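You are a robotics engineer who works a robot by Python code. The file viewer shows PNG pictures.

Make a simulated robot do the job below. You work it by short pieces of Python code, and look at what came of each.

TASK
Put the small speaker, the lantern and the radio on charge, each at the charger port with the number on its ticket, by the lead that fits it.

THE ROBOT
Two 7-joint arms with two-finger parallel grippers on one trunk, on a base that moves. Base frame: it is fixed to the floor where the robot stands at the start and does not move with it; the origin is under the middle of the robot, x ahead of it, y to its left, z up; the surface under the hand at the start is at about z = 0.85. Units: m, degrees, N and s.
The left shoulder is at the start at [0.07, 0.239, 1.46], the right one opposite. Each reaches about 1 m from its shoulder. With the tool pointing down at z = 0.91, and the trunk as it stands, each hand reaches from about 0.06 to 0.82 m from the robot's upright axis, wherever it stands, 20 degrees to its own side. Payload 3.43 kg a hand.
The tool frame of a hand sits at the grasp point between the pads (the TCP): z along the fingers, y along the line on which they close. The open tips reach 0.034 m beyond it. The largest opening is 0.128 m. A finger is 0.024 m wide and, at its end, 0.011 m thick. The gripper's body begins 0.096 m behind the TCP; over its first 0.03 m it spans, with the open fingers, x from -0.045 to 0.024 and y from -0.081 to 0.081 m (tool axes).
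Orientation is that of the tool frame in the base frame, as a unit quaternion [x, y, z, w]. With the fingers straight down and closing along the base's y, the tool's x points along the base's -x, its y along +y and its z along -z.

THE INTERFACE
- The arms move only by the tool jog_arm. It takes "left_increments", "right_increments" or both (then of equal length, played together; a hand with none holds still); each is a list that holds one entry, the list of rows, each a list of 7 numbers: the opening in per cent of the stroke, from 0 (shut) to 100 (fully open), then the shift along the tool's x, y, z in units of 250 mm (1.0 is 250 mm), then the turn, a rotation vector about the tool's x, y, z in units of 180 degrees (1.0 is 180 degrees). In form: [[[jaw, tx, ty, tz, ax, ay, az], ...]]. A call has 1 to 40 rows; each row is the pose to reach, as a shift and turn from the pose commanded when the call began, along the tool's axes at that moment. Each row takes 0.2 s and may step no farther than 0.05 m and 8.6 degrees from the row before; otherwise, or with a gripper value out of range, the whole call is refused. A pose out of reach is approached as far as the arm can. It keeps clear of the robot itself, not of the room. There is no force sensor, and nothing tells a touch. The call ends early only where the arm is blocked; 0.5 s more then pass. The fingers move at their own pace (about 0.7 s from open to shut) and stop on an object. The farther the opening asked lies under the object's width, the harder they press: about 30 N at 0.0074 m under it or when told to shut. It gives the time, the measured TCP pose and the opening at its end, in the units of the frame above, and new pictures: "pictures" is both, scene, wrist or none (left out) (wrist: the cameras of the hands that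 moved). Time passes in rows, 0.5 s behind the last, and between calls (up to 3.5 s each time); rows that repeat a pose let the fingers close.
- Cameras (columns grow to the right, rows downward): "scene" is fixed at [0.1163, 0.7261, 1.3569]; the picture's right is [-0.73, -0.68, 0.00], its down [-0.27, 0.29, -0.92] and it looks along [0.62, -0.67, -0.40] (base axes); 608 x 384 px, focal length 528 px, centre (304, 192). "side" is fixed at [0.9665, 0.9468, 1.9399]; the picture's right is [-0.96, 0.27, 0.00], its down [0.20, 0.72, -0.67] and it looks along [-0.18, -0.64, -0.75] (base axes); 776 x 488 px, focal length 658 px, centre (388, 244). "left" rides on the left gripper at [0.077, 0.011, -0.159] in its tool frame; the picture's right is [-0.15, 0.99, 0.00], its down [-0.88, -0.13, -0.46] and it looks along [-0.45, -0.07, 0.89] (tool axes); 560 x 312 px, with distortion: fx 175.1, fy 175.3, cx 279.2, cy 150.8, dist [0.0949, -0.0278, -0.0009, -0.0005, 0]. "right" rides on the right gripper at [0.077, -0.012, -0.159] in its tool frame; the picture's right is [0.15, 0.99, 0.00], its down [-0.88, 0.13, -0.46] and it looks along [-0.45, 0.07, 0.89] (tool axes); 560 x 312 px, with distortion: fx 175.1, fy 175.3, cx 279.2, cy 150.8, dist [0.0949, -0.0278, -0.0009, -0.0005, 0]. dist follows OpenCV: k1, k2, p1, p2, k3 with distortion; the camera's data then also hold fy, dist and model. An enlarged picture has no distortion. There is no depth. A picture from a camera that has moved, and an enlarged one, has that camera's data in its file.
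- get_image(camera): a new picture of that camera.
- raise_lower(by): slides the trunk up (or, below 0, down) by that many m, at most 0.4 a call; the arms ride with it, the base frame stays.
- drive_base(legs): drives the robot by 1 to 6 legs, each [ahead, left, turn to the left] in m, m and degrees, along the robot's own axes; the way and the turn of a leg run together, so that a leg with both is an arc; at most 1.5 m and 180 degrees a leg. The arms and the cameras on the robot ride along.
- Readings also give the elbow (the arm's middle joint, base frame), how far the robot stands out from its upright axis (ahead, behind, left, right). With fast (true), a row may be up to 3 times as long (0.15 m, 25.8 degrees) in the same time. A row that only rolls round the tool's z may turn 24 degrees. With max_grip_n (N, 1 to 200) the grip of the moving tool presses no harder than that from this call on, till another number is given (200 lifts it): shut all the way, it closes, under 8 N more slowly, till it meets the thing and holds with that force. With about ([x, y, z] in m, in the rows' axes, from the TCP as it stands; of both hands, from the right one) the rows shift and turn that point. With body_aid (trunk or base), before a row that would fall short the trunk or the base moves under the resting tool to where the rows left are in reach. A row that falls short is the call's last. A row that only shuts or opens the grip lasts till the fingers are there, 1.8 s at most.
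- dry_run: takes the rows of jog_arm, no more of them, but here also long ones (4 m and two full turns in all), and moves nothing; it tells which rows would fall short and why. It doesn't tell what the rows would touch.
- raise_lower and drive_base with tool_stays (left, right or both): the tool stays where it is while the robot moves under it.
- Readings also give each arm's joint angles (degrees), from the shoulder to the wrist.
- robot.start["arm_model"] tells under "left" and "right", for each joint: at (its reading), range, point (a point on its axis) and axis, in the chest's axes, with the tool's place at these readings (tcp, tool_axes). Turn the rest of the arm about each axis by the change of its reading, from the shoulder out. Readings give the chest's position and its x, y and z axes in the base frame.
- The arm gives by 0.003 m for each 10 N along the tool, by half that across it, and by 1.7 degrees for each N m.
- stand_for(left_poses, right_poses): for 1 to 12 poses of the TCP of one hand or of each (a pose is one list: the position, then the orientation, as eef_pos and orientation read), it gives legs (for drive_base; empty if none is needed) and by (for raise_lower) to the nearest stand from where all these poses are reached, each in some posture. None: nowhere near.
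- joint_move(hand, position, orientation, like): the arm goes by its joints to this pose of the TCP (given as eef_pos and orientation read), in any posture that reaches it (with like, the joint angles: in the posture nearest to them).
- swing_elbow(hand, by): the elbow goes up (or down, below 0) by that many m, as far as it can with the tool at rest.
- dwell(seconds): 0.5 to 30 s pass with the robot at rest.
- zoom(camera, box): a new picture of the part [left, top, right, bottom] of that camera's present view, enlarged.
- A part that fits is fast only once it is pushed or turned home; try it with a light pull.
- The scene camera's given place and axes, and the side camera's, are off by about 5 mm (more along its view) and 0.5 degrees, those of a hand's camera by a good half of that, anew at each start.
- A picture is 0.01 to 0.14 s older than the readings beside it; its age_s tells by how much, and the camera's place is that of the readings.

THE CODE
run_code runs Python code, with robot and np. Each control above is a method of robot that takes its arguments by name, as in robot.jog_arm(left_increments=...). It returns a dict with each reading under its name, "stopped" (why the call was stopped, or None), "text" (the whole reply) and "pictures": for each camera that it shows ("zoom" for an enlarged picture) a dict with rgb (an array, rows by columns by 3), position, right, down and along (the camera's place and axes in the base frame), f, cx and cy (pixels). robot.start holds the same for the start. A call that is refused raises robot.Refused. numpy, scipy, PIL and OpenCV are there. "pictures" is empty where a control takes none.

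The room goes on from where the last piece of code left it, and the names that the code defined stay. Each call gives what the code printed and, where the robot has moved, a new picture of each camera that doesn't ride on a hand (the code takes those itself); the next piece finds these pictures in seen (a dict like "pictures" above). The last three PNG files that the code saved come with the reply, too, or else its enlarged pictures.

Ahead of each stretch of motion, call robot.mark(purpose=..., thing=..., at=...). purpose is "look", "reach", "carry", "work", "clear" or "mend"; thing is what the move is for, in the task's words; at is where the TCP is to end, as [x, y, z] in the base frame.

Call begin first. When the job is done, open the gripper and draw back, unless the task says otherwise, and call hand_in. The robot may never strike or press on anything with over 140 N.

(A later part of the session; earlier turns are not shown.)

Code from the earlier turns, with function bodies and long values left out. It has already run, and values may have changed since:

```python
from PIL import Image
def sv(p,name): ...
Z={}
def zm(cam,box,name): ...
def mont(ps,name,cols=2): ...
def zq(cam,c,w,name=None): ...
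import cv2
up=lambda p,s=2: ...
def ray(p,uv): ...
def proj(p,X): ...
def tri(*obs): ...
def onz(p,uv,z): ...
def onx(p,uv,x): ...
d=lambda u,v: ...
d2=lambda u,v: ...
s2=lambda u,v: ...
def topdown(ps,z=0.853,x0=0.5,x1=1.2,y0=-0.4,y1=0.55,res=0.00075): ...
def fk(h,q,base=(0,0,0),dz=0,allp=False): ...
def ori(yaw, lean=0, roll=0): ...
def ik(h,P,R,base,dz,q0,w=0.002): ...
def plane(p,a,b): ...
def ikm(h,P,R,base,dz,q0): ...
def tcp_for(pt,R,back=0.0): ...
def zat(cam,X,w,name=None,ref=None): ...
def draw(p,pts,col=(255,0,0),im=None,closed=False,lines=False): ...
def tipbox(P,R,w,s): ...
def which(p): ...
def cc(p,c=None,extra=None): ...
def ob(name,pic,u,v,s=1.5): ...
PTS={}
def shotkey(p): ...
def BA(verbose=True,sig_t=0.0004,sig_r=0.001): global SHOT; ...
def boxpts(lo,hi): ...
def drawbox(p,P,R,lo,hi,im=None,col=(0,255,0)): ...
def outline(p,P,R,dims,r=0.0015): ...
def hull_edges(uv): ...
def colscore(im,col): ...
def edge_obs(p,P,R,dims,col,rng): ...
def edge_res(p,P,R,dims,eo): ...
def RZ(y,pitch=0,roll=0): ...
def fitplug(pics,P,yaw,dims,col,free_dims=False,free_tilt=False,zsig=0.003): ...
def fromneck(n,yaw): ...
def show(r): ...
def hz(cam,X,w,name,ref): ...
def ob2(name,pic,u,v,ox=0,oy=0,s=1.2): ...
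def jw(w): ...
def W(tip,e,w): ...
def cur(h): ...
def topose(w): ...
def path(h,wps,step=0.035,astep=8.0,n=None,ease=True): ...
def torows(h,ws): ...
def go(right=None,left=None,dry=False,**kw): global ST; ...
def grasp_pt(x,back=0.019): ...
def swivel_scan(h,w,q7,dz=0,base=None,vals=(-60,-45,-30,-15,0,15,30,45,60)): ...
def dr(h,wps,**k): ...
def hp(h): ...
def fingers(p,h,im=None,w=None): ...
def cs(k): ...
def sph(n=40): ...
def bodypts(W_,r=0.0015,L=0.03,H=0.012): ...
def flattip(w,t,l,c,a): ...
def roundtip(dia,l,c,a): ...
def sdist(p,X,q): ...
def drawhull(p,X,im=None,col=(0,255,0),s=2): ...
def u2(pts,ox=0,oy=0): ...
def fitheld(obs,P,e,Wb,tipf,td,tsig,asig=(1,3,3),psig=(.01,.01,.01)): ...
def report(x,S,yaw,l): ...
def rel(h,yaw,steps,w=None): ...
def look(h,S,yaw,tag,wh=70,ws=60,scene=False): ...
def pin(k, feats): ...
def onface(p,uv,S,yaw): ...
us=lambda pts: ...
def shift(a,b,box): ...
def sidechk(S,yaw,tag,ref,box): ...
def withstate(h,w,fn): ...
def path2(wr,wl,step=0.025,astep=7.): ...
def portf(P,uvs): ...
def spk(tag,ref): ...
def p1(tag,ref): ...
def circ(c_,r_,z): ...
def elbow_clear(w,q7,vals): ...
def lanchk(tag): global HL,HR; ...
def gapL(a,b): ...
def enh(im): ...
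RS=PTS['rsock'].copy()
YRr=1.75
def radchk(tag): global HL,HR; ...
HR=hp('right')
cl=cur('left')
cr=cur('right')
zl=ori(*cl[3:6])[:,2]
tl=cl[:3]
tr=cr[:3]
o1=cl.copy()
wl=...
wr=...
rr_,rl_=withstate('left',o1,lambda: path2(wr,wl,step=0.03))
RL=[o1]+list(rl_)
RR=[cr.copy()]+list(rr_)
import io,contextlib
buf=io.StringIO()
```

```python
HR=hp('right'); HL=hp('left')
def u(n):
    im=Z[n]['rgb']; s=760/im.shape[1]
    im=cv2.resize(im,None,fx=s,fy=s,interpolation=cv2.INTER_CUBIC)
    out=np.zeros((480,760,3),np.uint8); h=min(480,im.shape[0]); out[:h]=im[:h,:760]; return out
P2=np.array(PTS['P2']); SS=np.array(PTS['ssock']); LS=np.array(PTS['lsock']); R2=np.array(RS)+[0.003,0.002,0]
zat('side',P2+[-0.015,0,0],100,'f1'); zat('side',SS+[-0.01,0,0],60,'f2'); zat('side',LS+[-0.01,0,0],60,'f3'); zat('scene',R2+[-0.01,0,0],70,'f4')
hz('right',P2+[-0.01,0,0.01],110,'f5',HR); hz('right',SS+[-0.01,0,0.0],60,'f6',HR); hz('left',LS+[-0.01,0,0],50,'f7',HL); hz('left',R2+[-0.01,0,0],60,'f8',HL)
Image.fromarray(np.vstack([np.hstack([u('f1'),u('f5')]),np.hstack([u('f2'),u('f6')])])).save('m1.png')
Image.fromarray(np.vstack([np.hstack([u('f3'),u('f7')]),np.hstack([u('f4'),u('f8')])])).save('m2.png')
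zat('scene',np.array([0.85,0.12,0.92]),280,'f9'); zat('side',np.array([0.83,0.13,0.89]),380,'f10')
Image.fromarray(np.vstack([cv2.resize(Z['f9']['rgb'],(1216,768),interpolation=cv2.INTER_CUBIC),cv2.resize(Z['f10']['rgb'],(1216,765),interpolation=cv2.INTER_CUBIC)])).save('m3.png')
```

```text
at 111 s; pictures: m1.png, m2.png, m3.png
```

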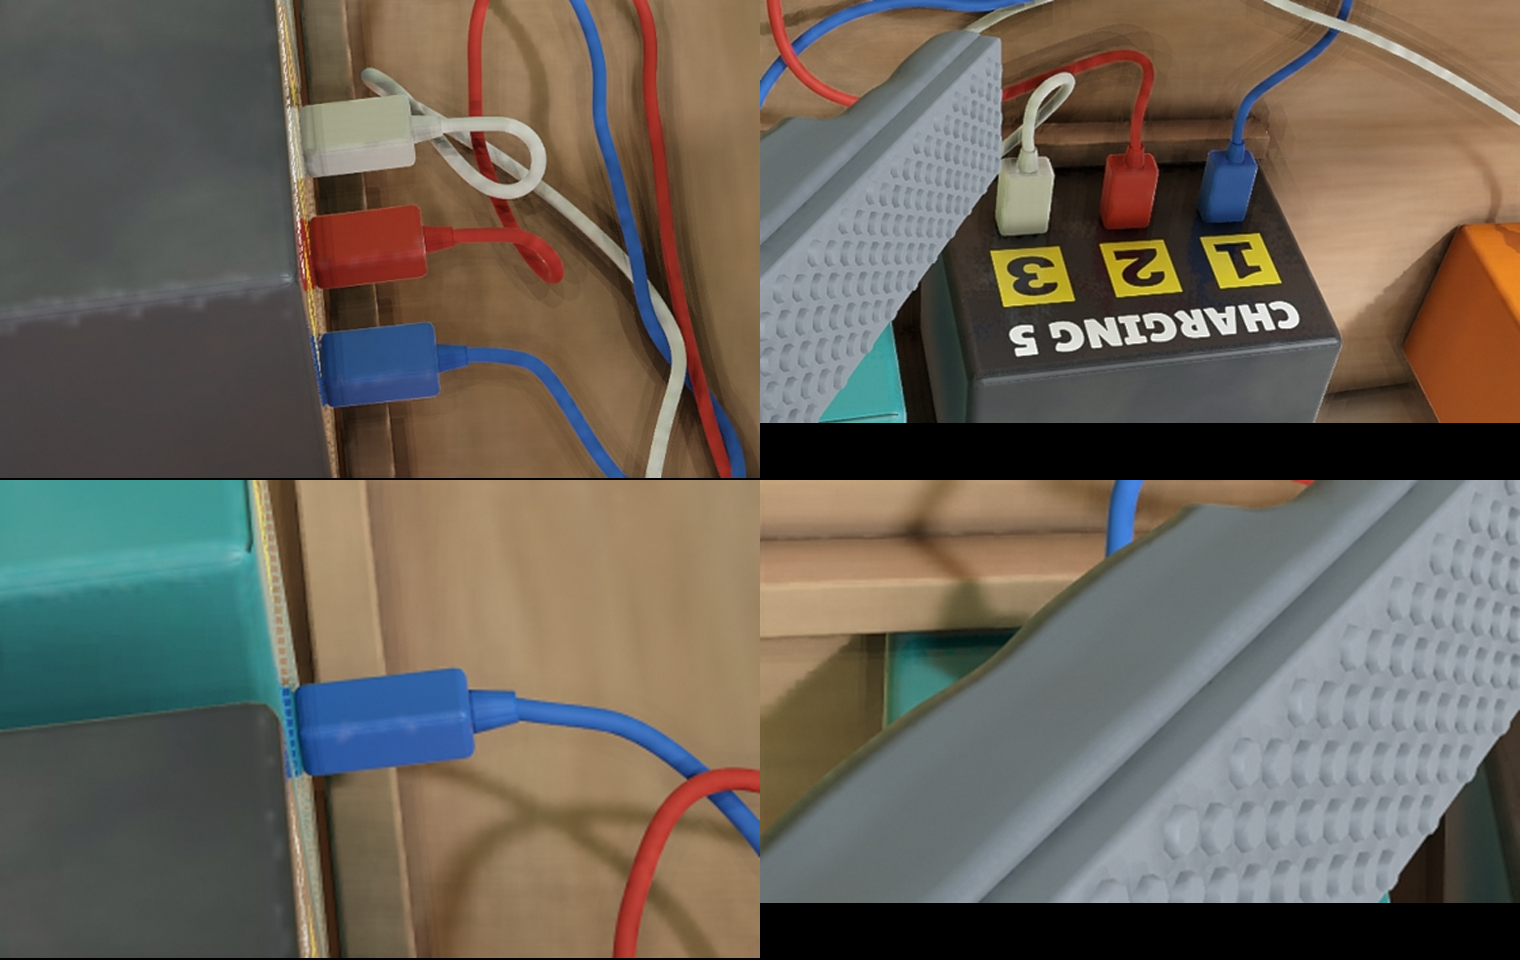

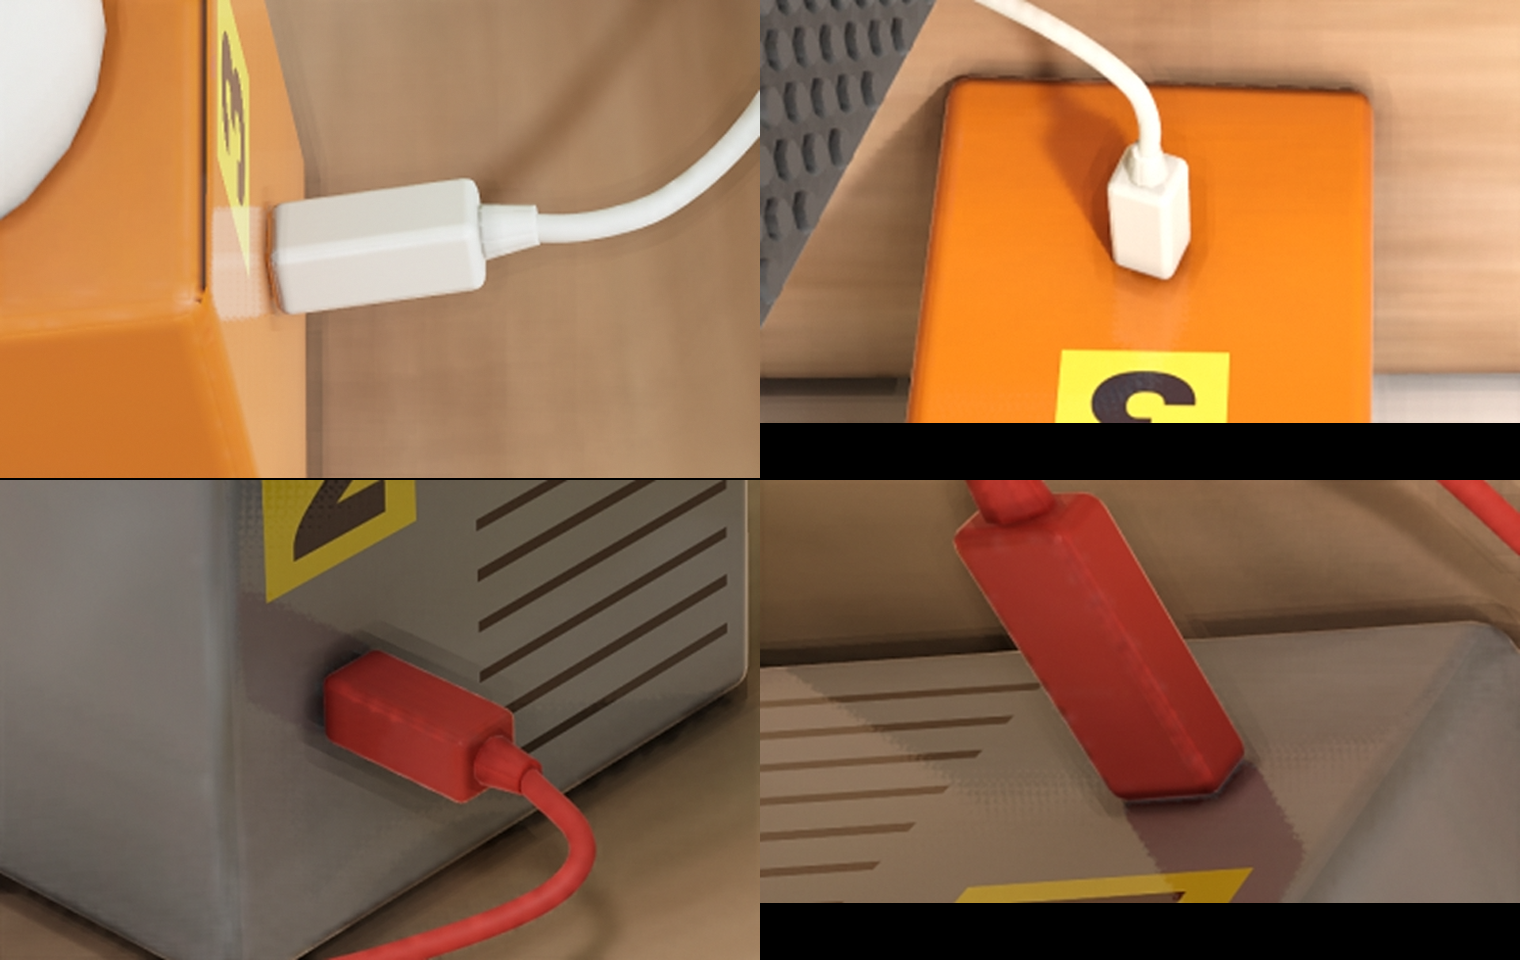

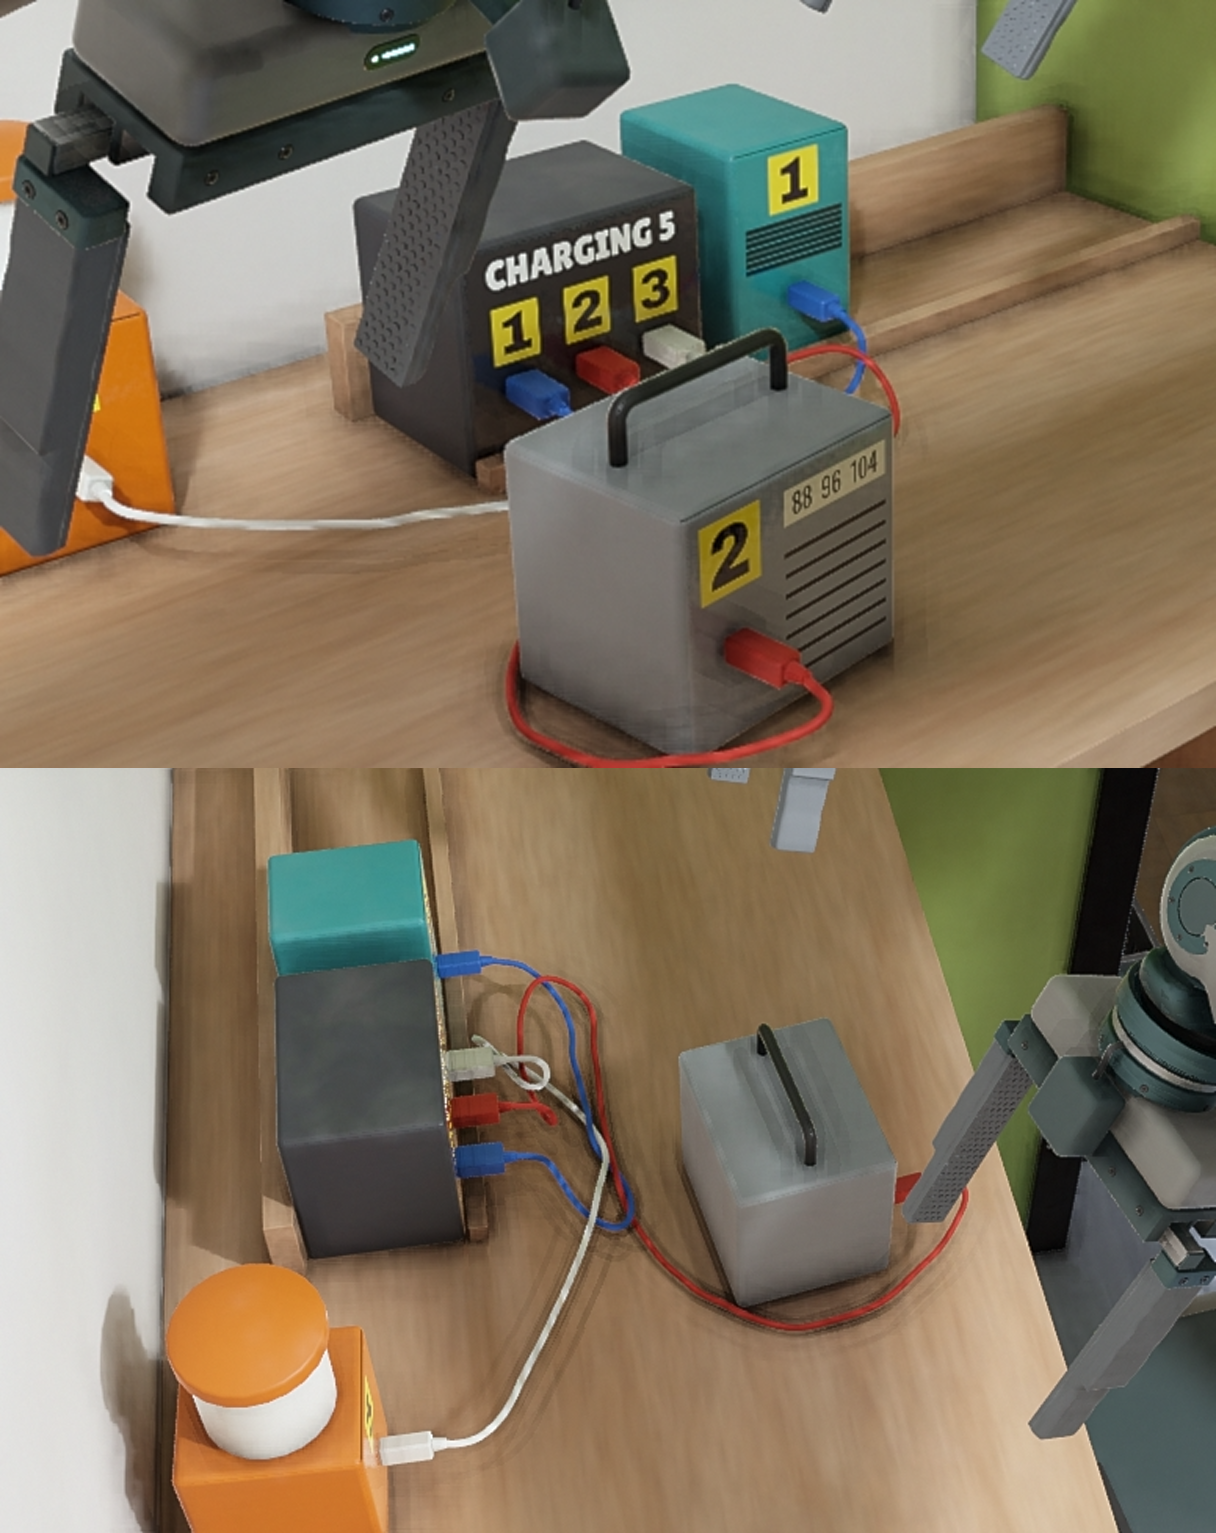

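```python
print(list(Z.keys())[-70:])
zat('side',LS+[0.002,0,0],26,'f11')
Image.fromarray(cv2.resize(Z['f11']['rgb'],None,fx=1.5,fy=1.5,interpolation=cv2.INTER_CUBIC)).save('m1.png')
print(Z['f11']['f'], LS)
```

```text
['S31cap', 'S31', 'H32', 'L32', 'S32cap', 'S32', 'H33', 'L33', 'S33cap', 'S33', 'H34', 'L34', 'S34cap', 'S34', 'H35', 'L35', 'S35cap', 'S35', 'H36', 'L36', 'S36cap', 'S36', 'rAs2', 'rAd2', 'S_ra2', 'L37', 'S37', 'S37top', 'L38', 'S38', 'H39', 'R39', 'S39', 'R39w', 'L39w', 'R39b', 'D39', 'D_rad0', 'H40', 'R40', 'D40', 'R40b', 'H41', 'R41', 'D41', 'H42', 'R42', 'D42', 'H43', 'R43', 'D43', 'Rz43', 'H44', 'R44', 'D44', 'Rz44', 'H45', 'R45', 'D45', 'Rz45', 'f1', 'f2', 'f3', 'f4', 'f5', 'f6', 'f7', 'f8', 'f9', 'f10']
10525.4 [0.9978 0.3082 0.8935]
at 111 s; pictures: m1.png
```

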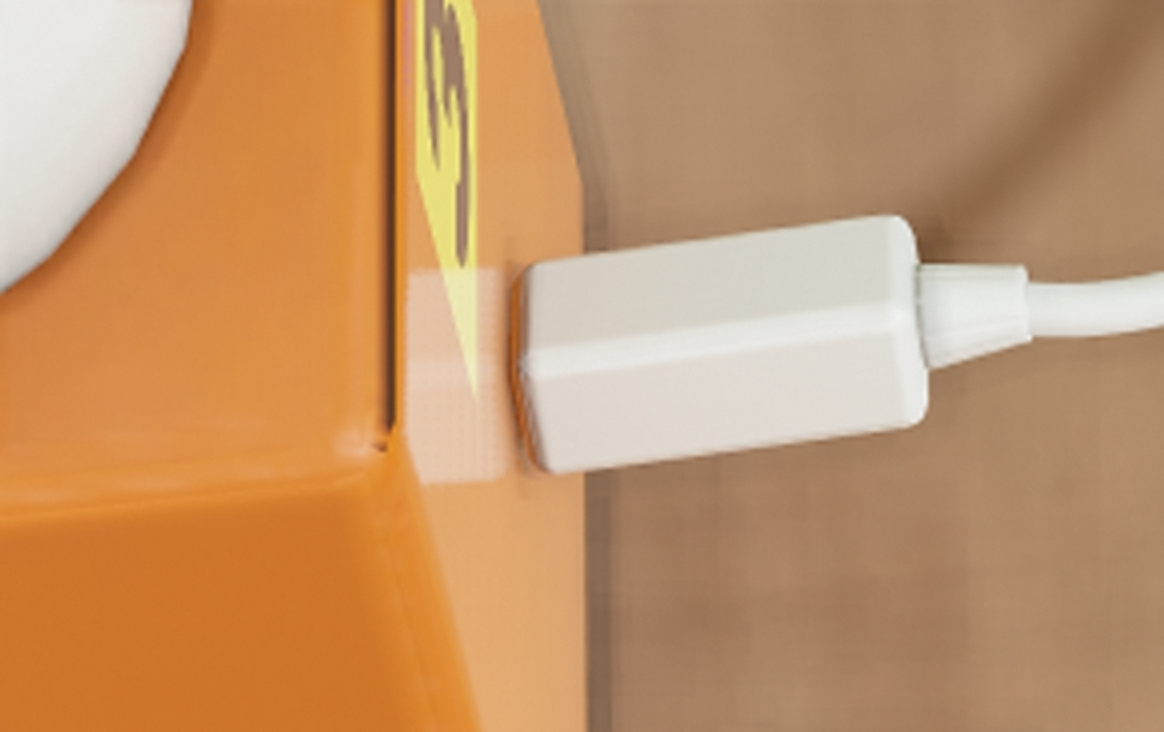

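```python
ks=[k for k in Z.keys() if k[:1] in 'LSHD' and any(s in k for s in ('33','34','35','36')) and 'cap' not in k]
for k in ks: print(k,Z[k].get('cam'),Z[k]['rgb'].shape,round(Z[k]['f']),np.round(Z[k]['position'],3))
def u2(n):
    im=Z[n]['rgb']; s=500/im.shape[1]
    im=cv2.resize(im,None,fx=s,fy=s,interpolation=cv2.INTER_CUBIC)
    out=np.zeros((320,500,3),np.uint8); h=min(320,im.shape[0]); out[:h]=im[:h,:500]; out=out.copy(); cv2.putText(out,n,(5,25),0,0.8,(255,0,0),2); return out
while len(ks)%3: ks.append('f11')
Image.fromarray(np.vstack([np.hstack([u2(k) for k in ks[i:i+3]]) for i in range(0,len(ks),3)])).save('m1.png')
```

```text
H33 right (312, 560, 3) 1404 [0.863 0.263 1.055]
L33 left (312, 560, 3) 1827 [0.957 0.428 1.172]
S33 None (384, 608, 3) 5627 [0.116 0.726 1.357]
H34 right (312, 560, 3) 1404 [0.863 0.261 1.054]
L34 left (312, 560, 3) 1827 [0.957 0.429 1.172]
S34 None (384, 608, 3) 5627 [0.116 0.726 1.357]
H35 right (312, 560, 3) 1404 [0.865 0.261 1.055]
L35 left (312, 560, 3) 1827 [0.958 0.427 1.172]
S35 None (384, 608, 3) 5627 [0.116 0.726 1.357]
H36 right (312, 560, 3) 1404 [0.863 0.261 1.053]
L36 left (312, 560, 3) 1798 [0.959 0.427 1.172]
S36 None (384, 608, 3) 5627 [0.116 0.726 1.357]
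at 111 s; pictures: m1.png
```

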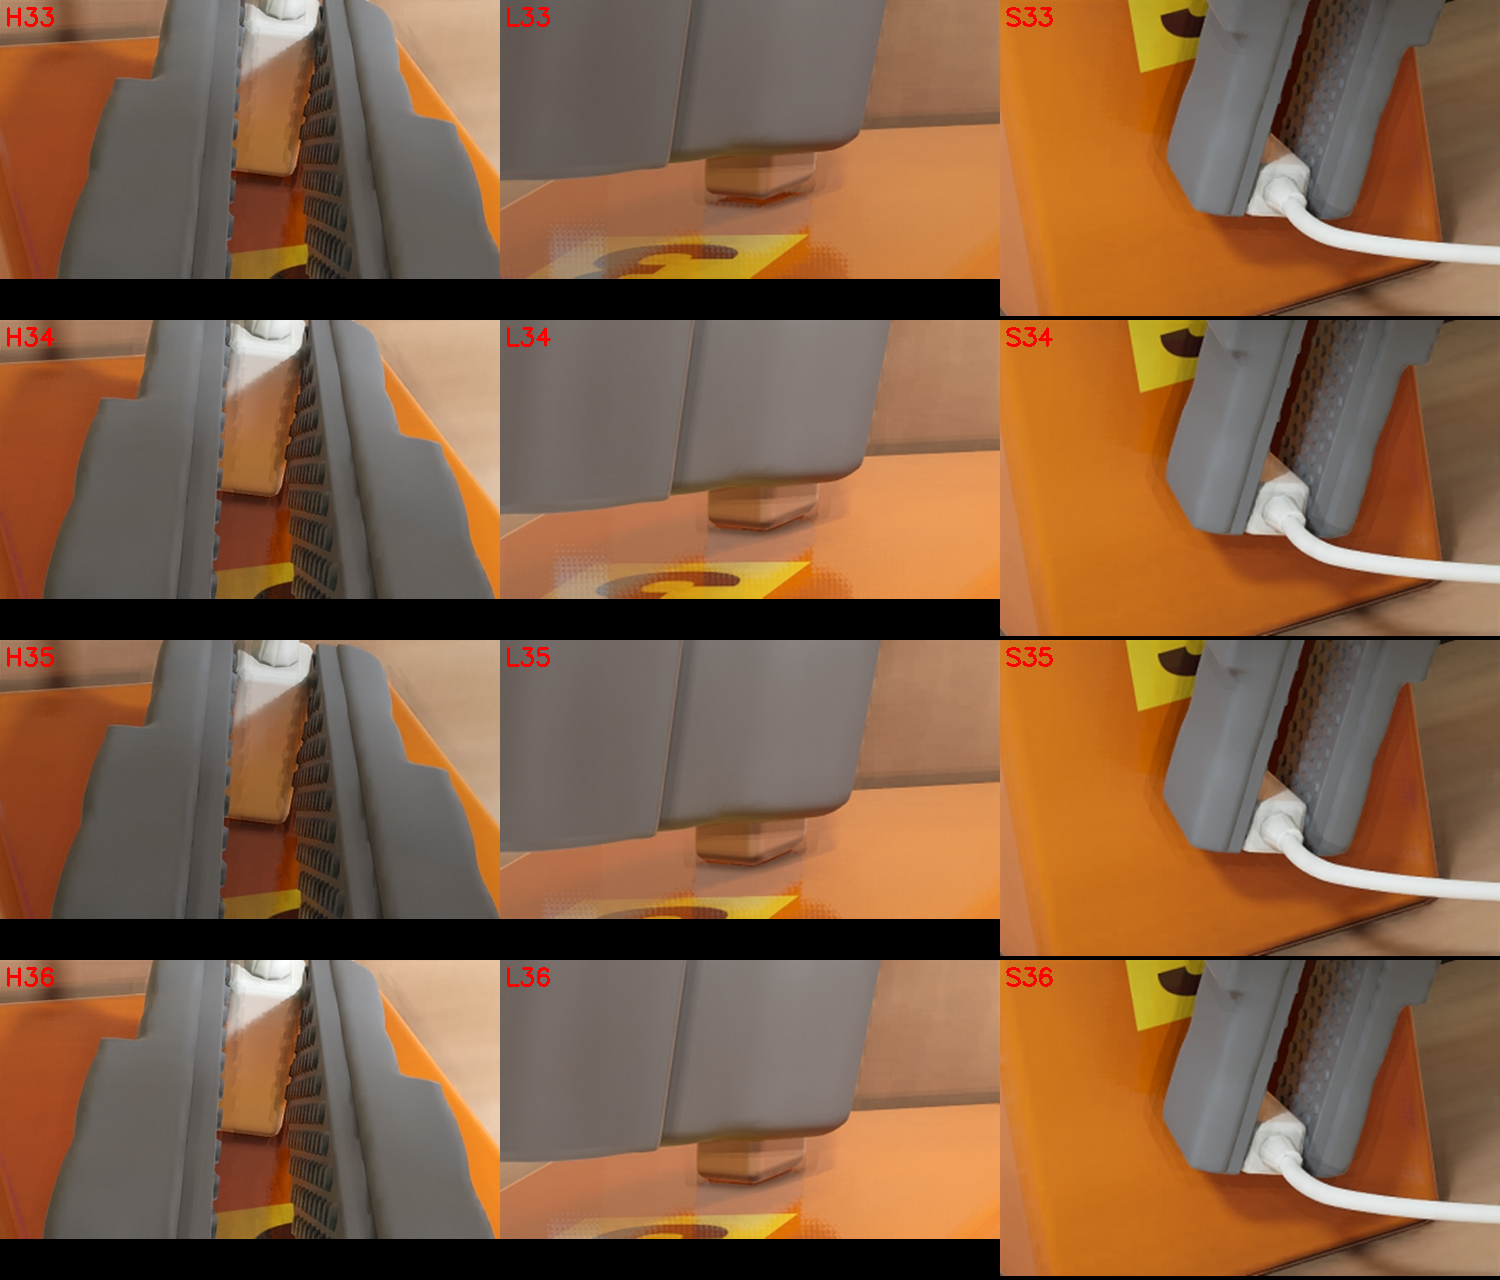

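```python
P1=np.array(PTS['P1']); P3=np.array(PTS['P3'])
zat('side',P1,20,'g1'); zat('side',P2,20,'g2'); zat('side',P3,20,'g3'); zat('side',SS,20,'g4'); zat('side',LS+[0.003,0,0],22,'g5')
def crop(n,c,w):
    im=Z[n]['rgb']; x,y=c; h=int(w*0.63)
    return cv2.resize(im[y-h//2:y+h//2,x-w//2:x+w//2],(760,480),interpolation=cv2.INTER_CUBIC)
Image.fromarray(np.vstack([np.hstack([u('g1'),u('g2')]),np.hstack([u('g3'),u('g4')]),np.hstack([u('g5'),crop('L35',(280,240),170)])])).save('m1.png')
```

```text
at 111 s; pictures: m1.png
```

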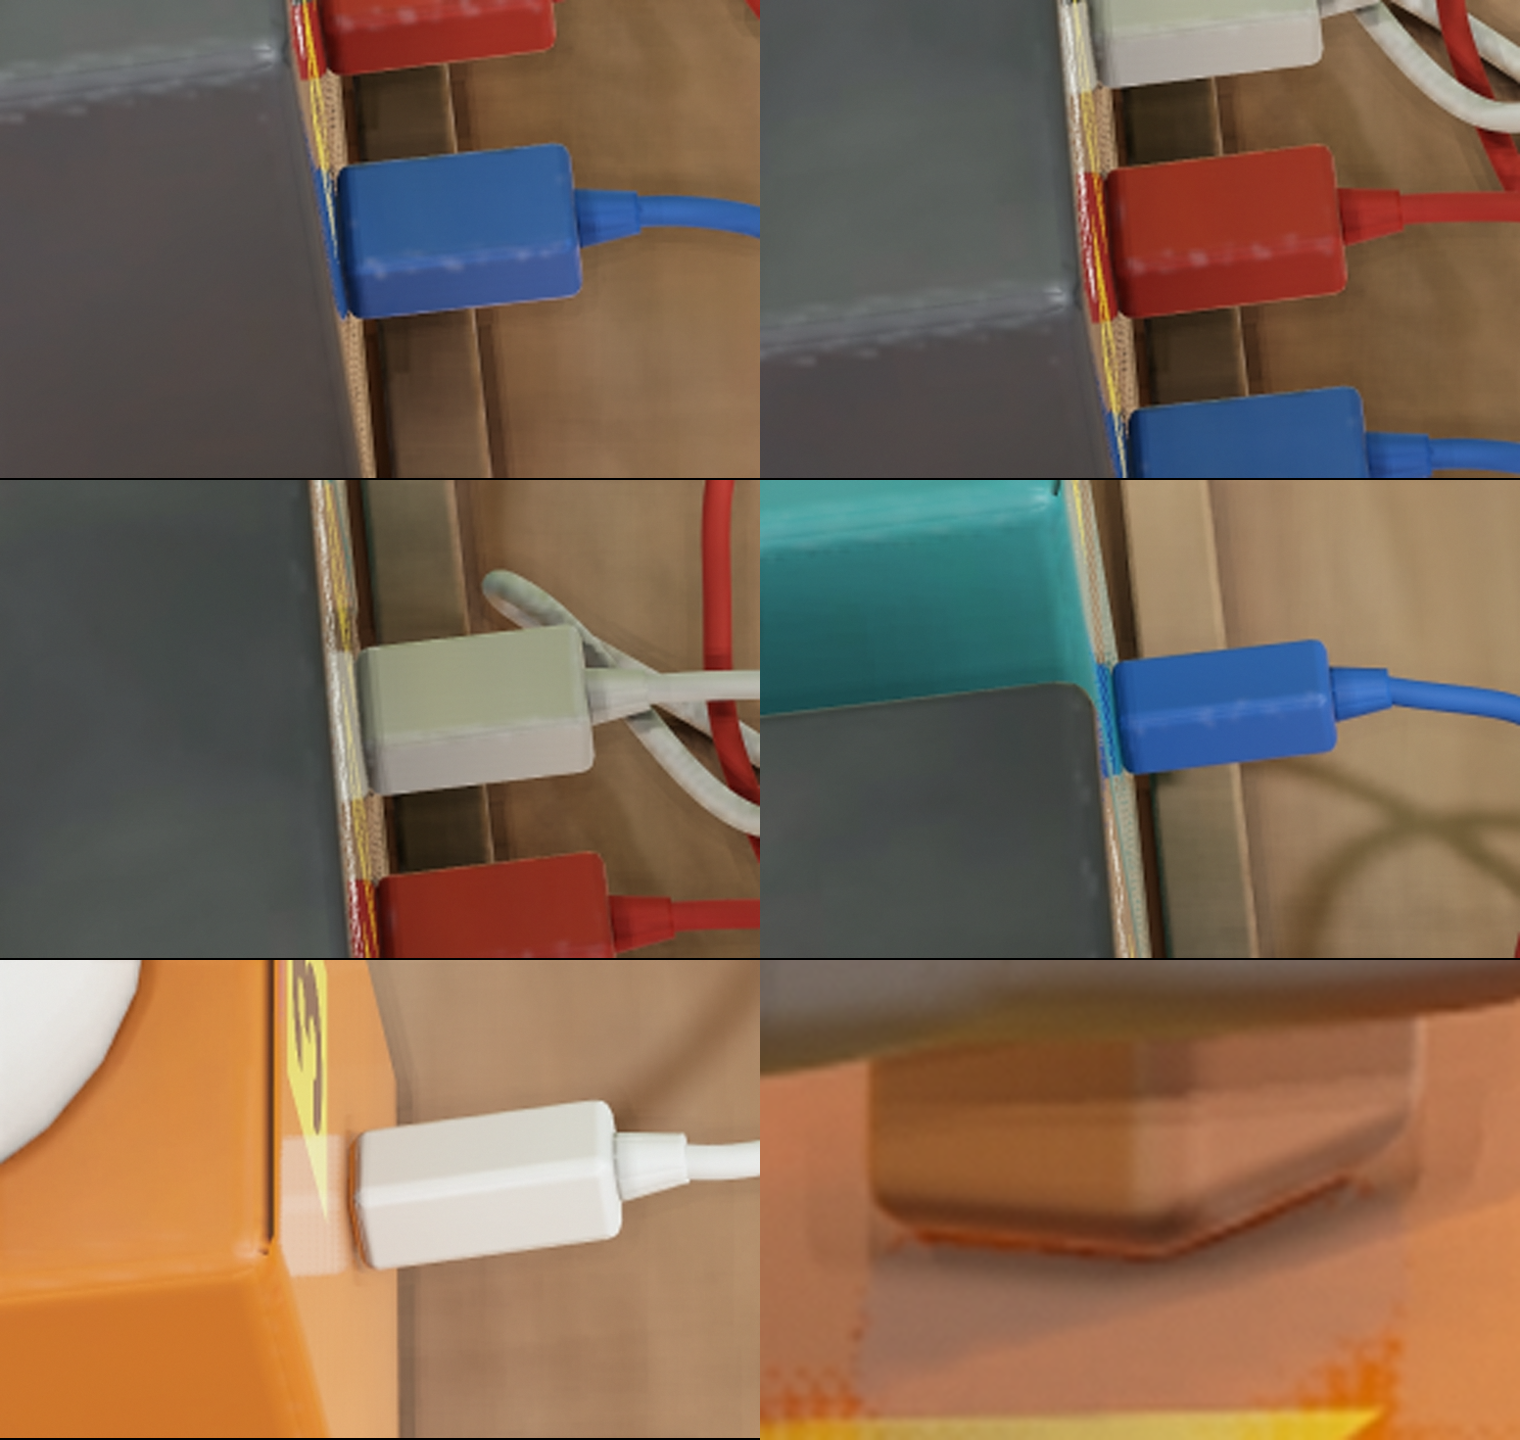

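Request:
hand_in()

```text
Handed in.
```

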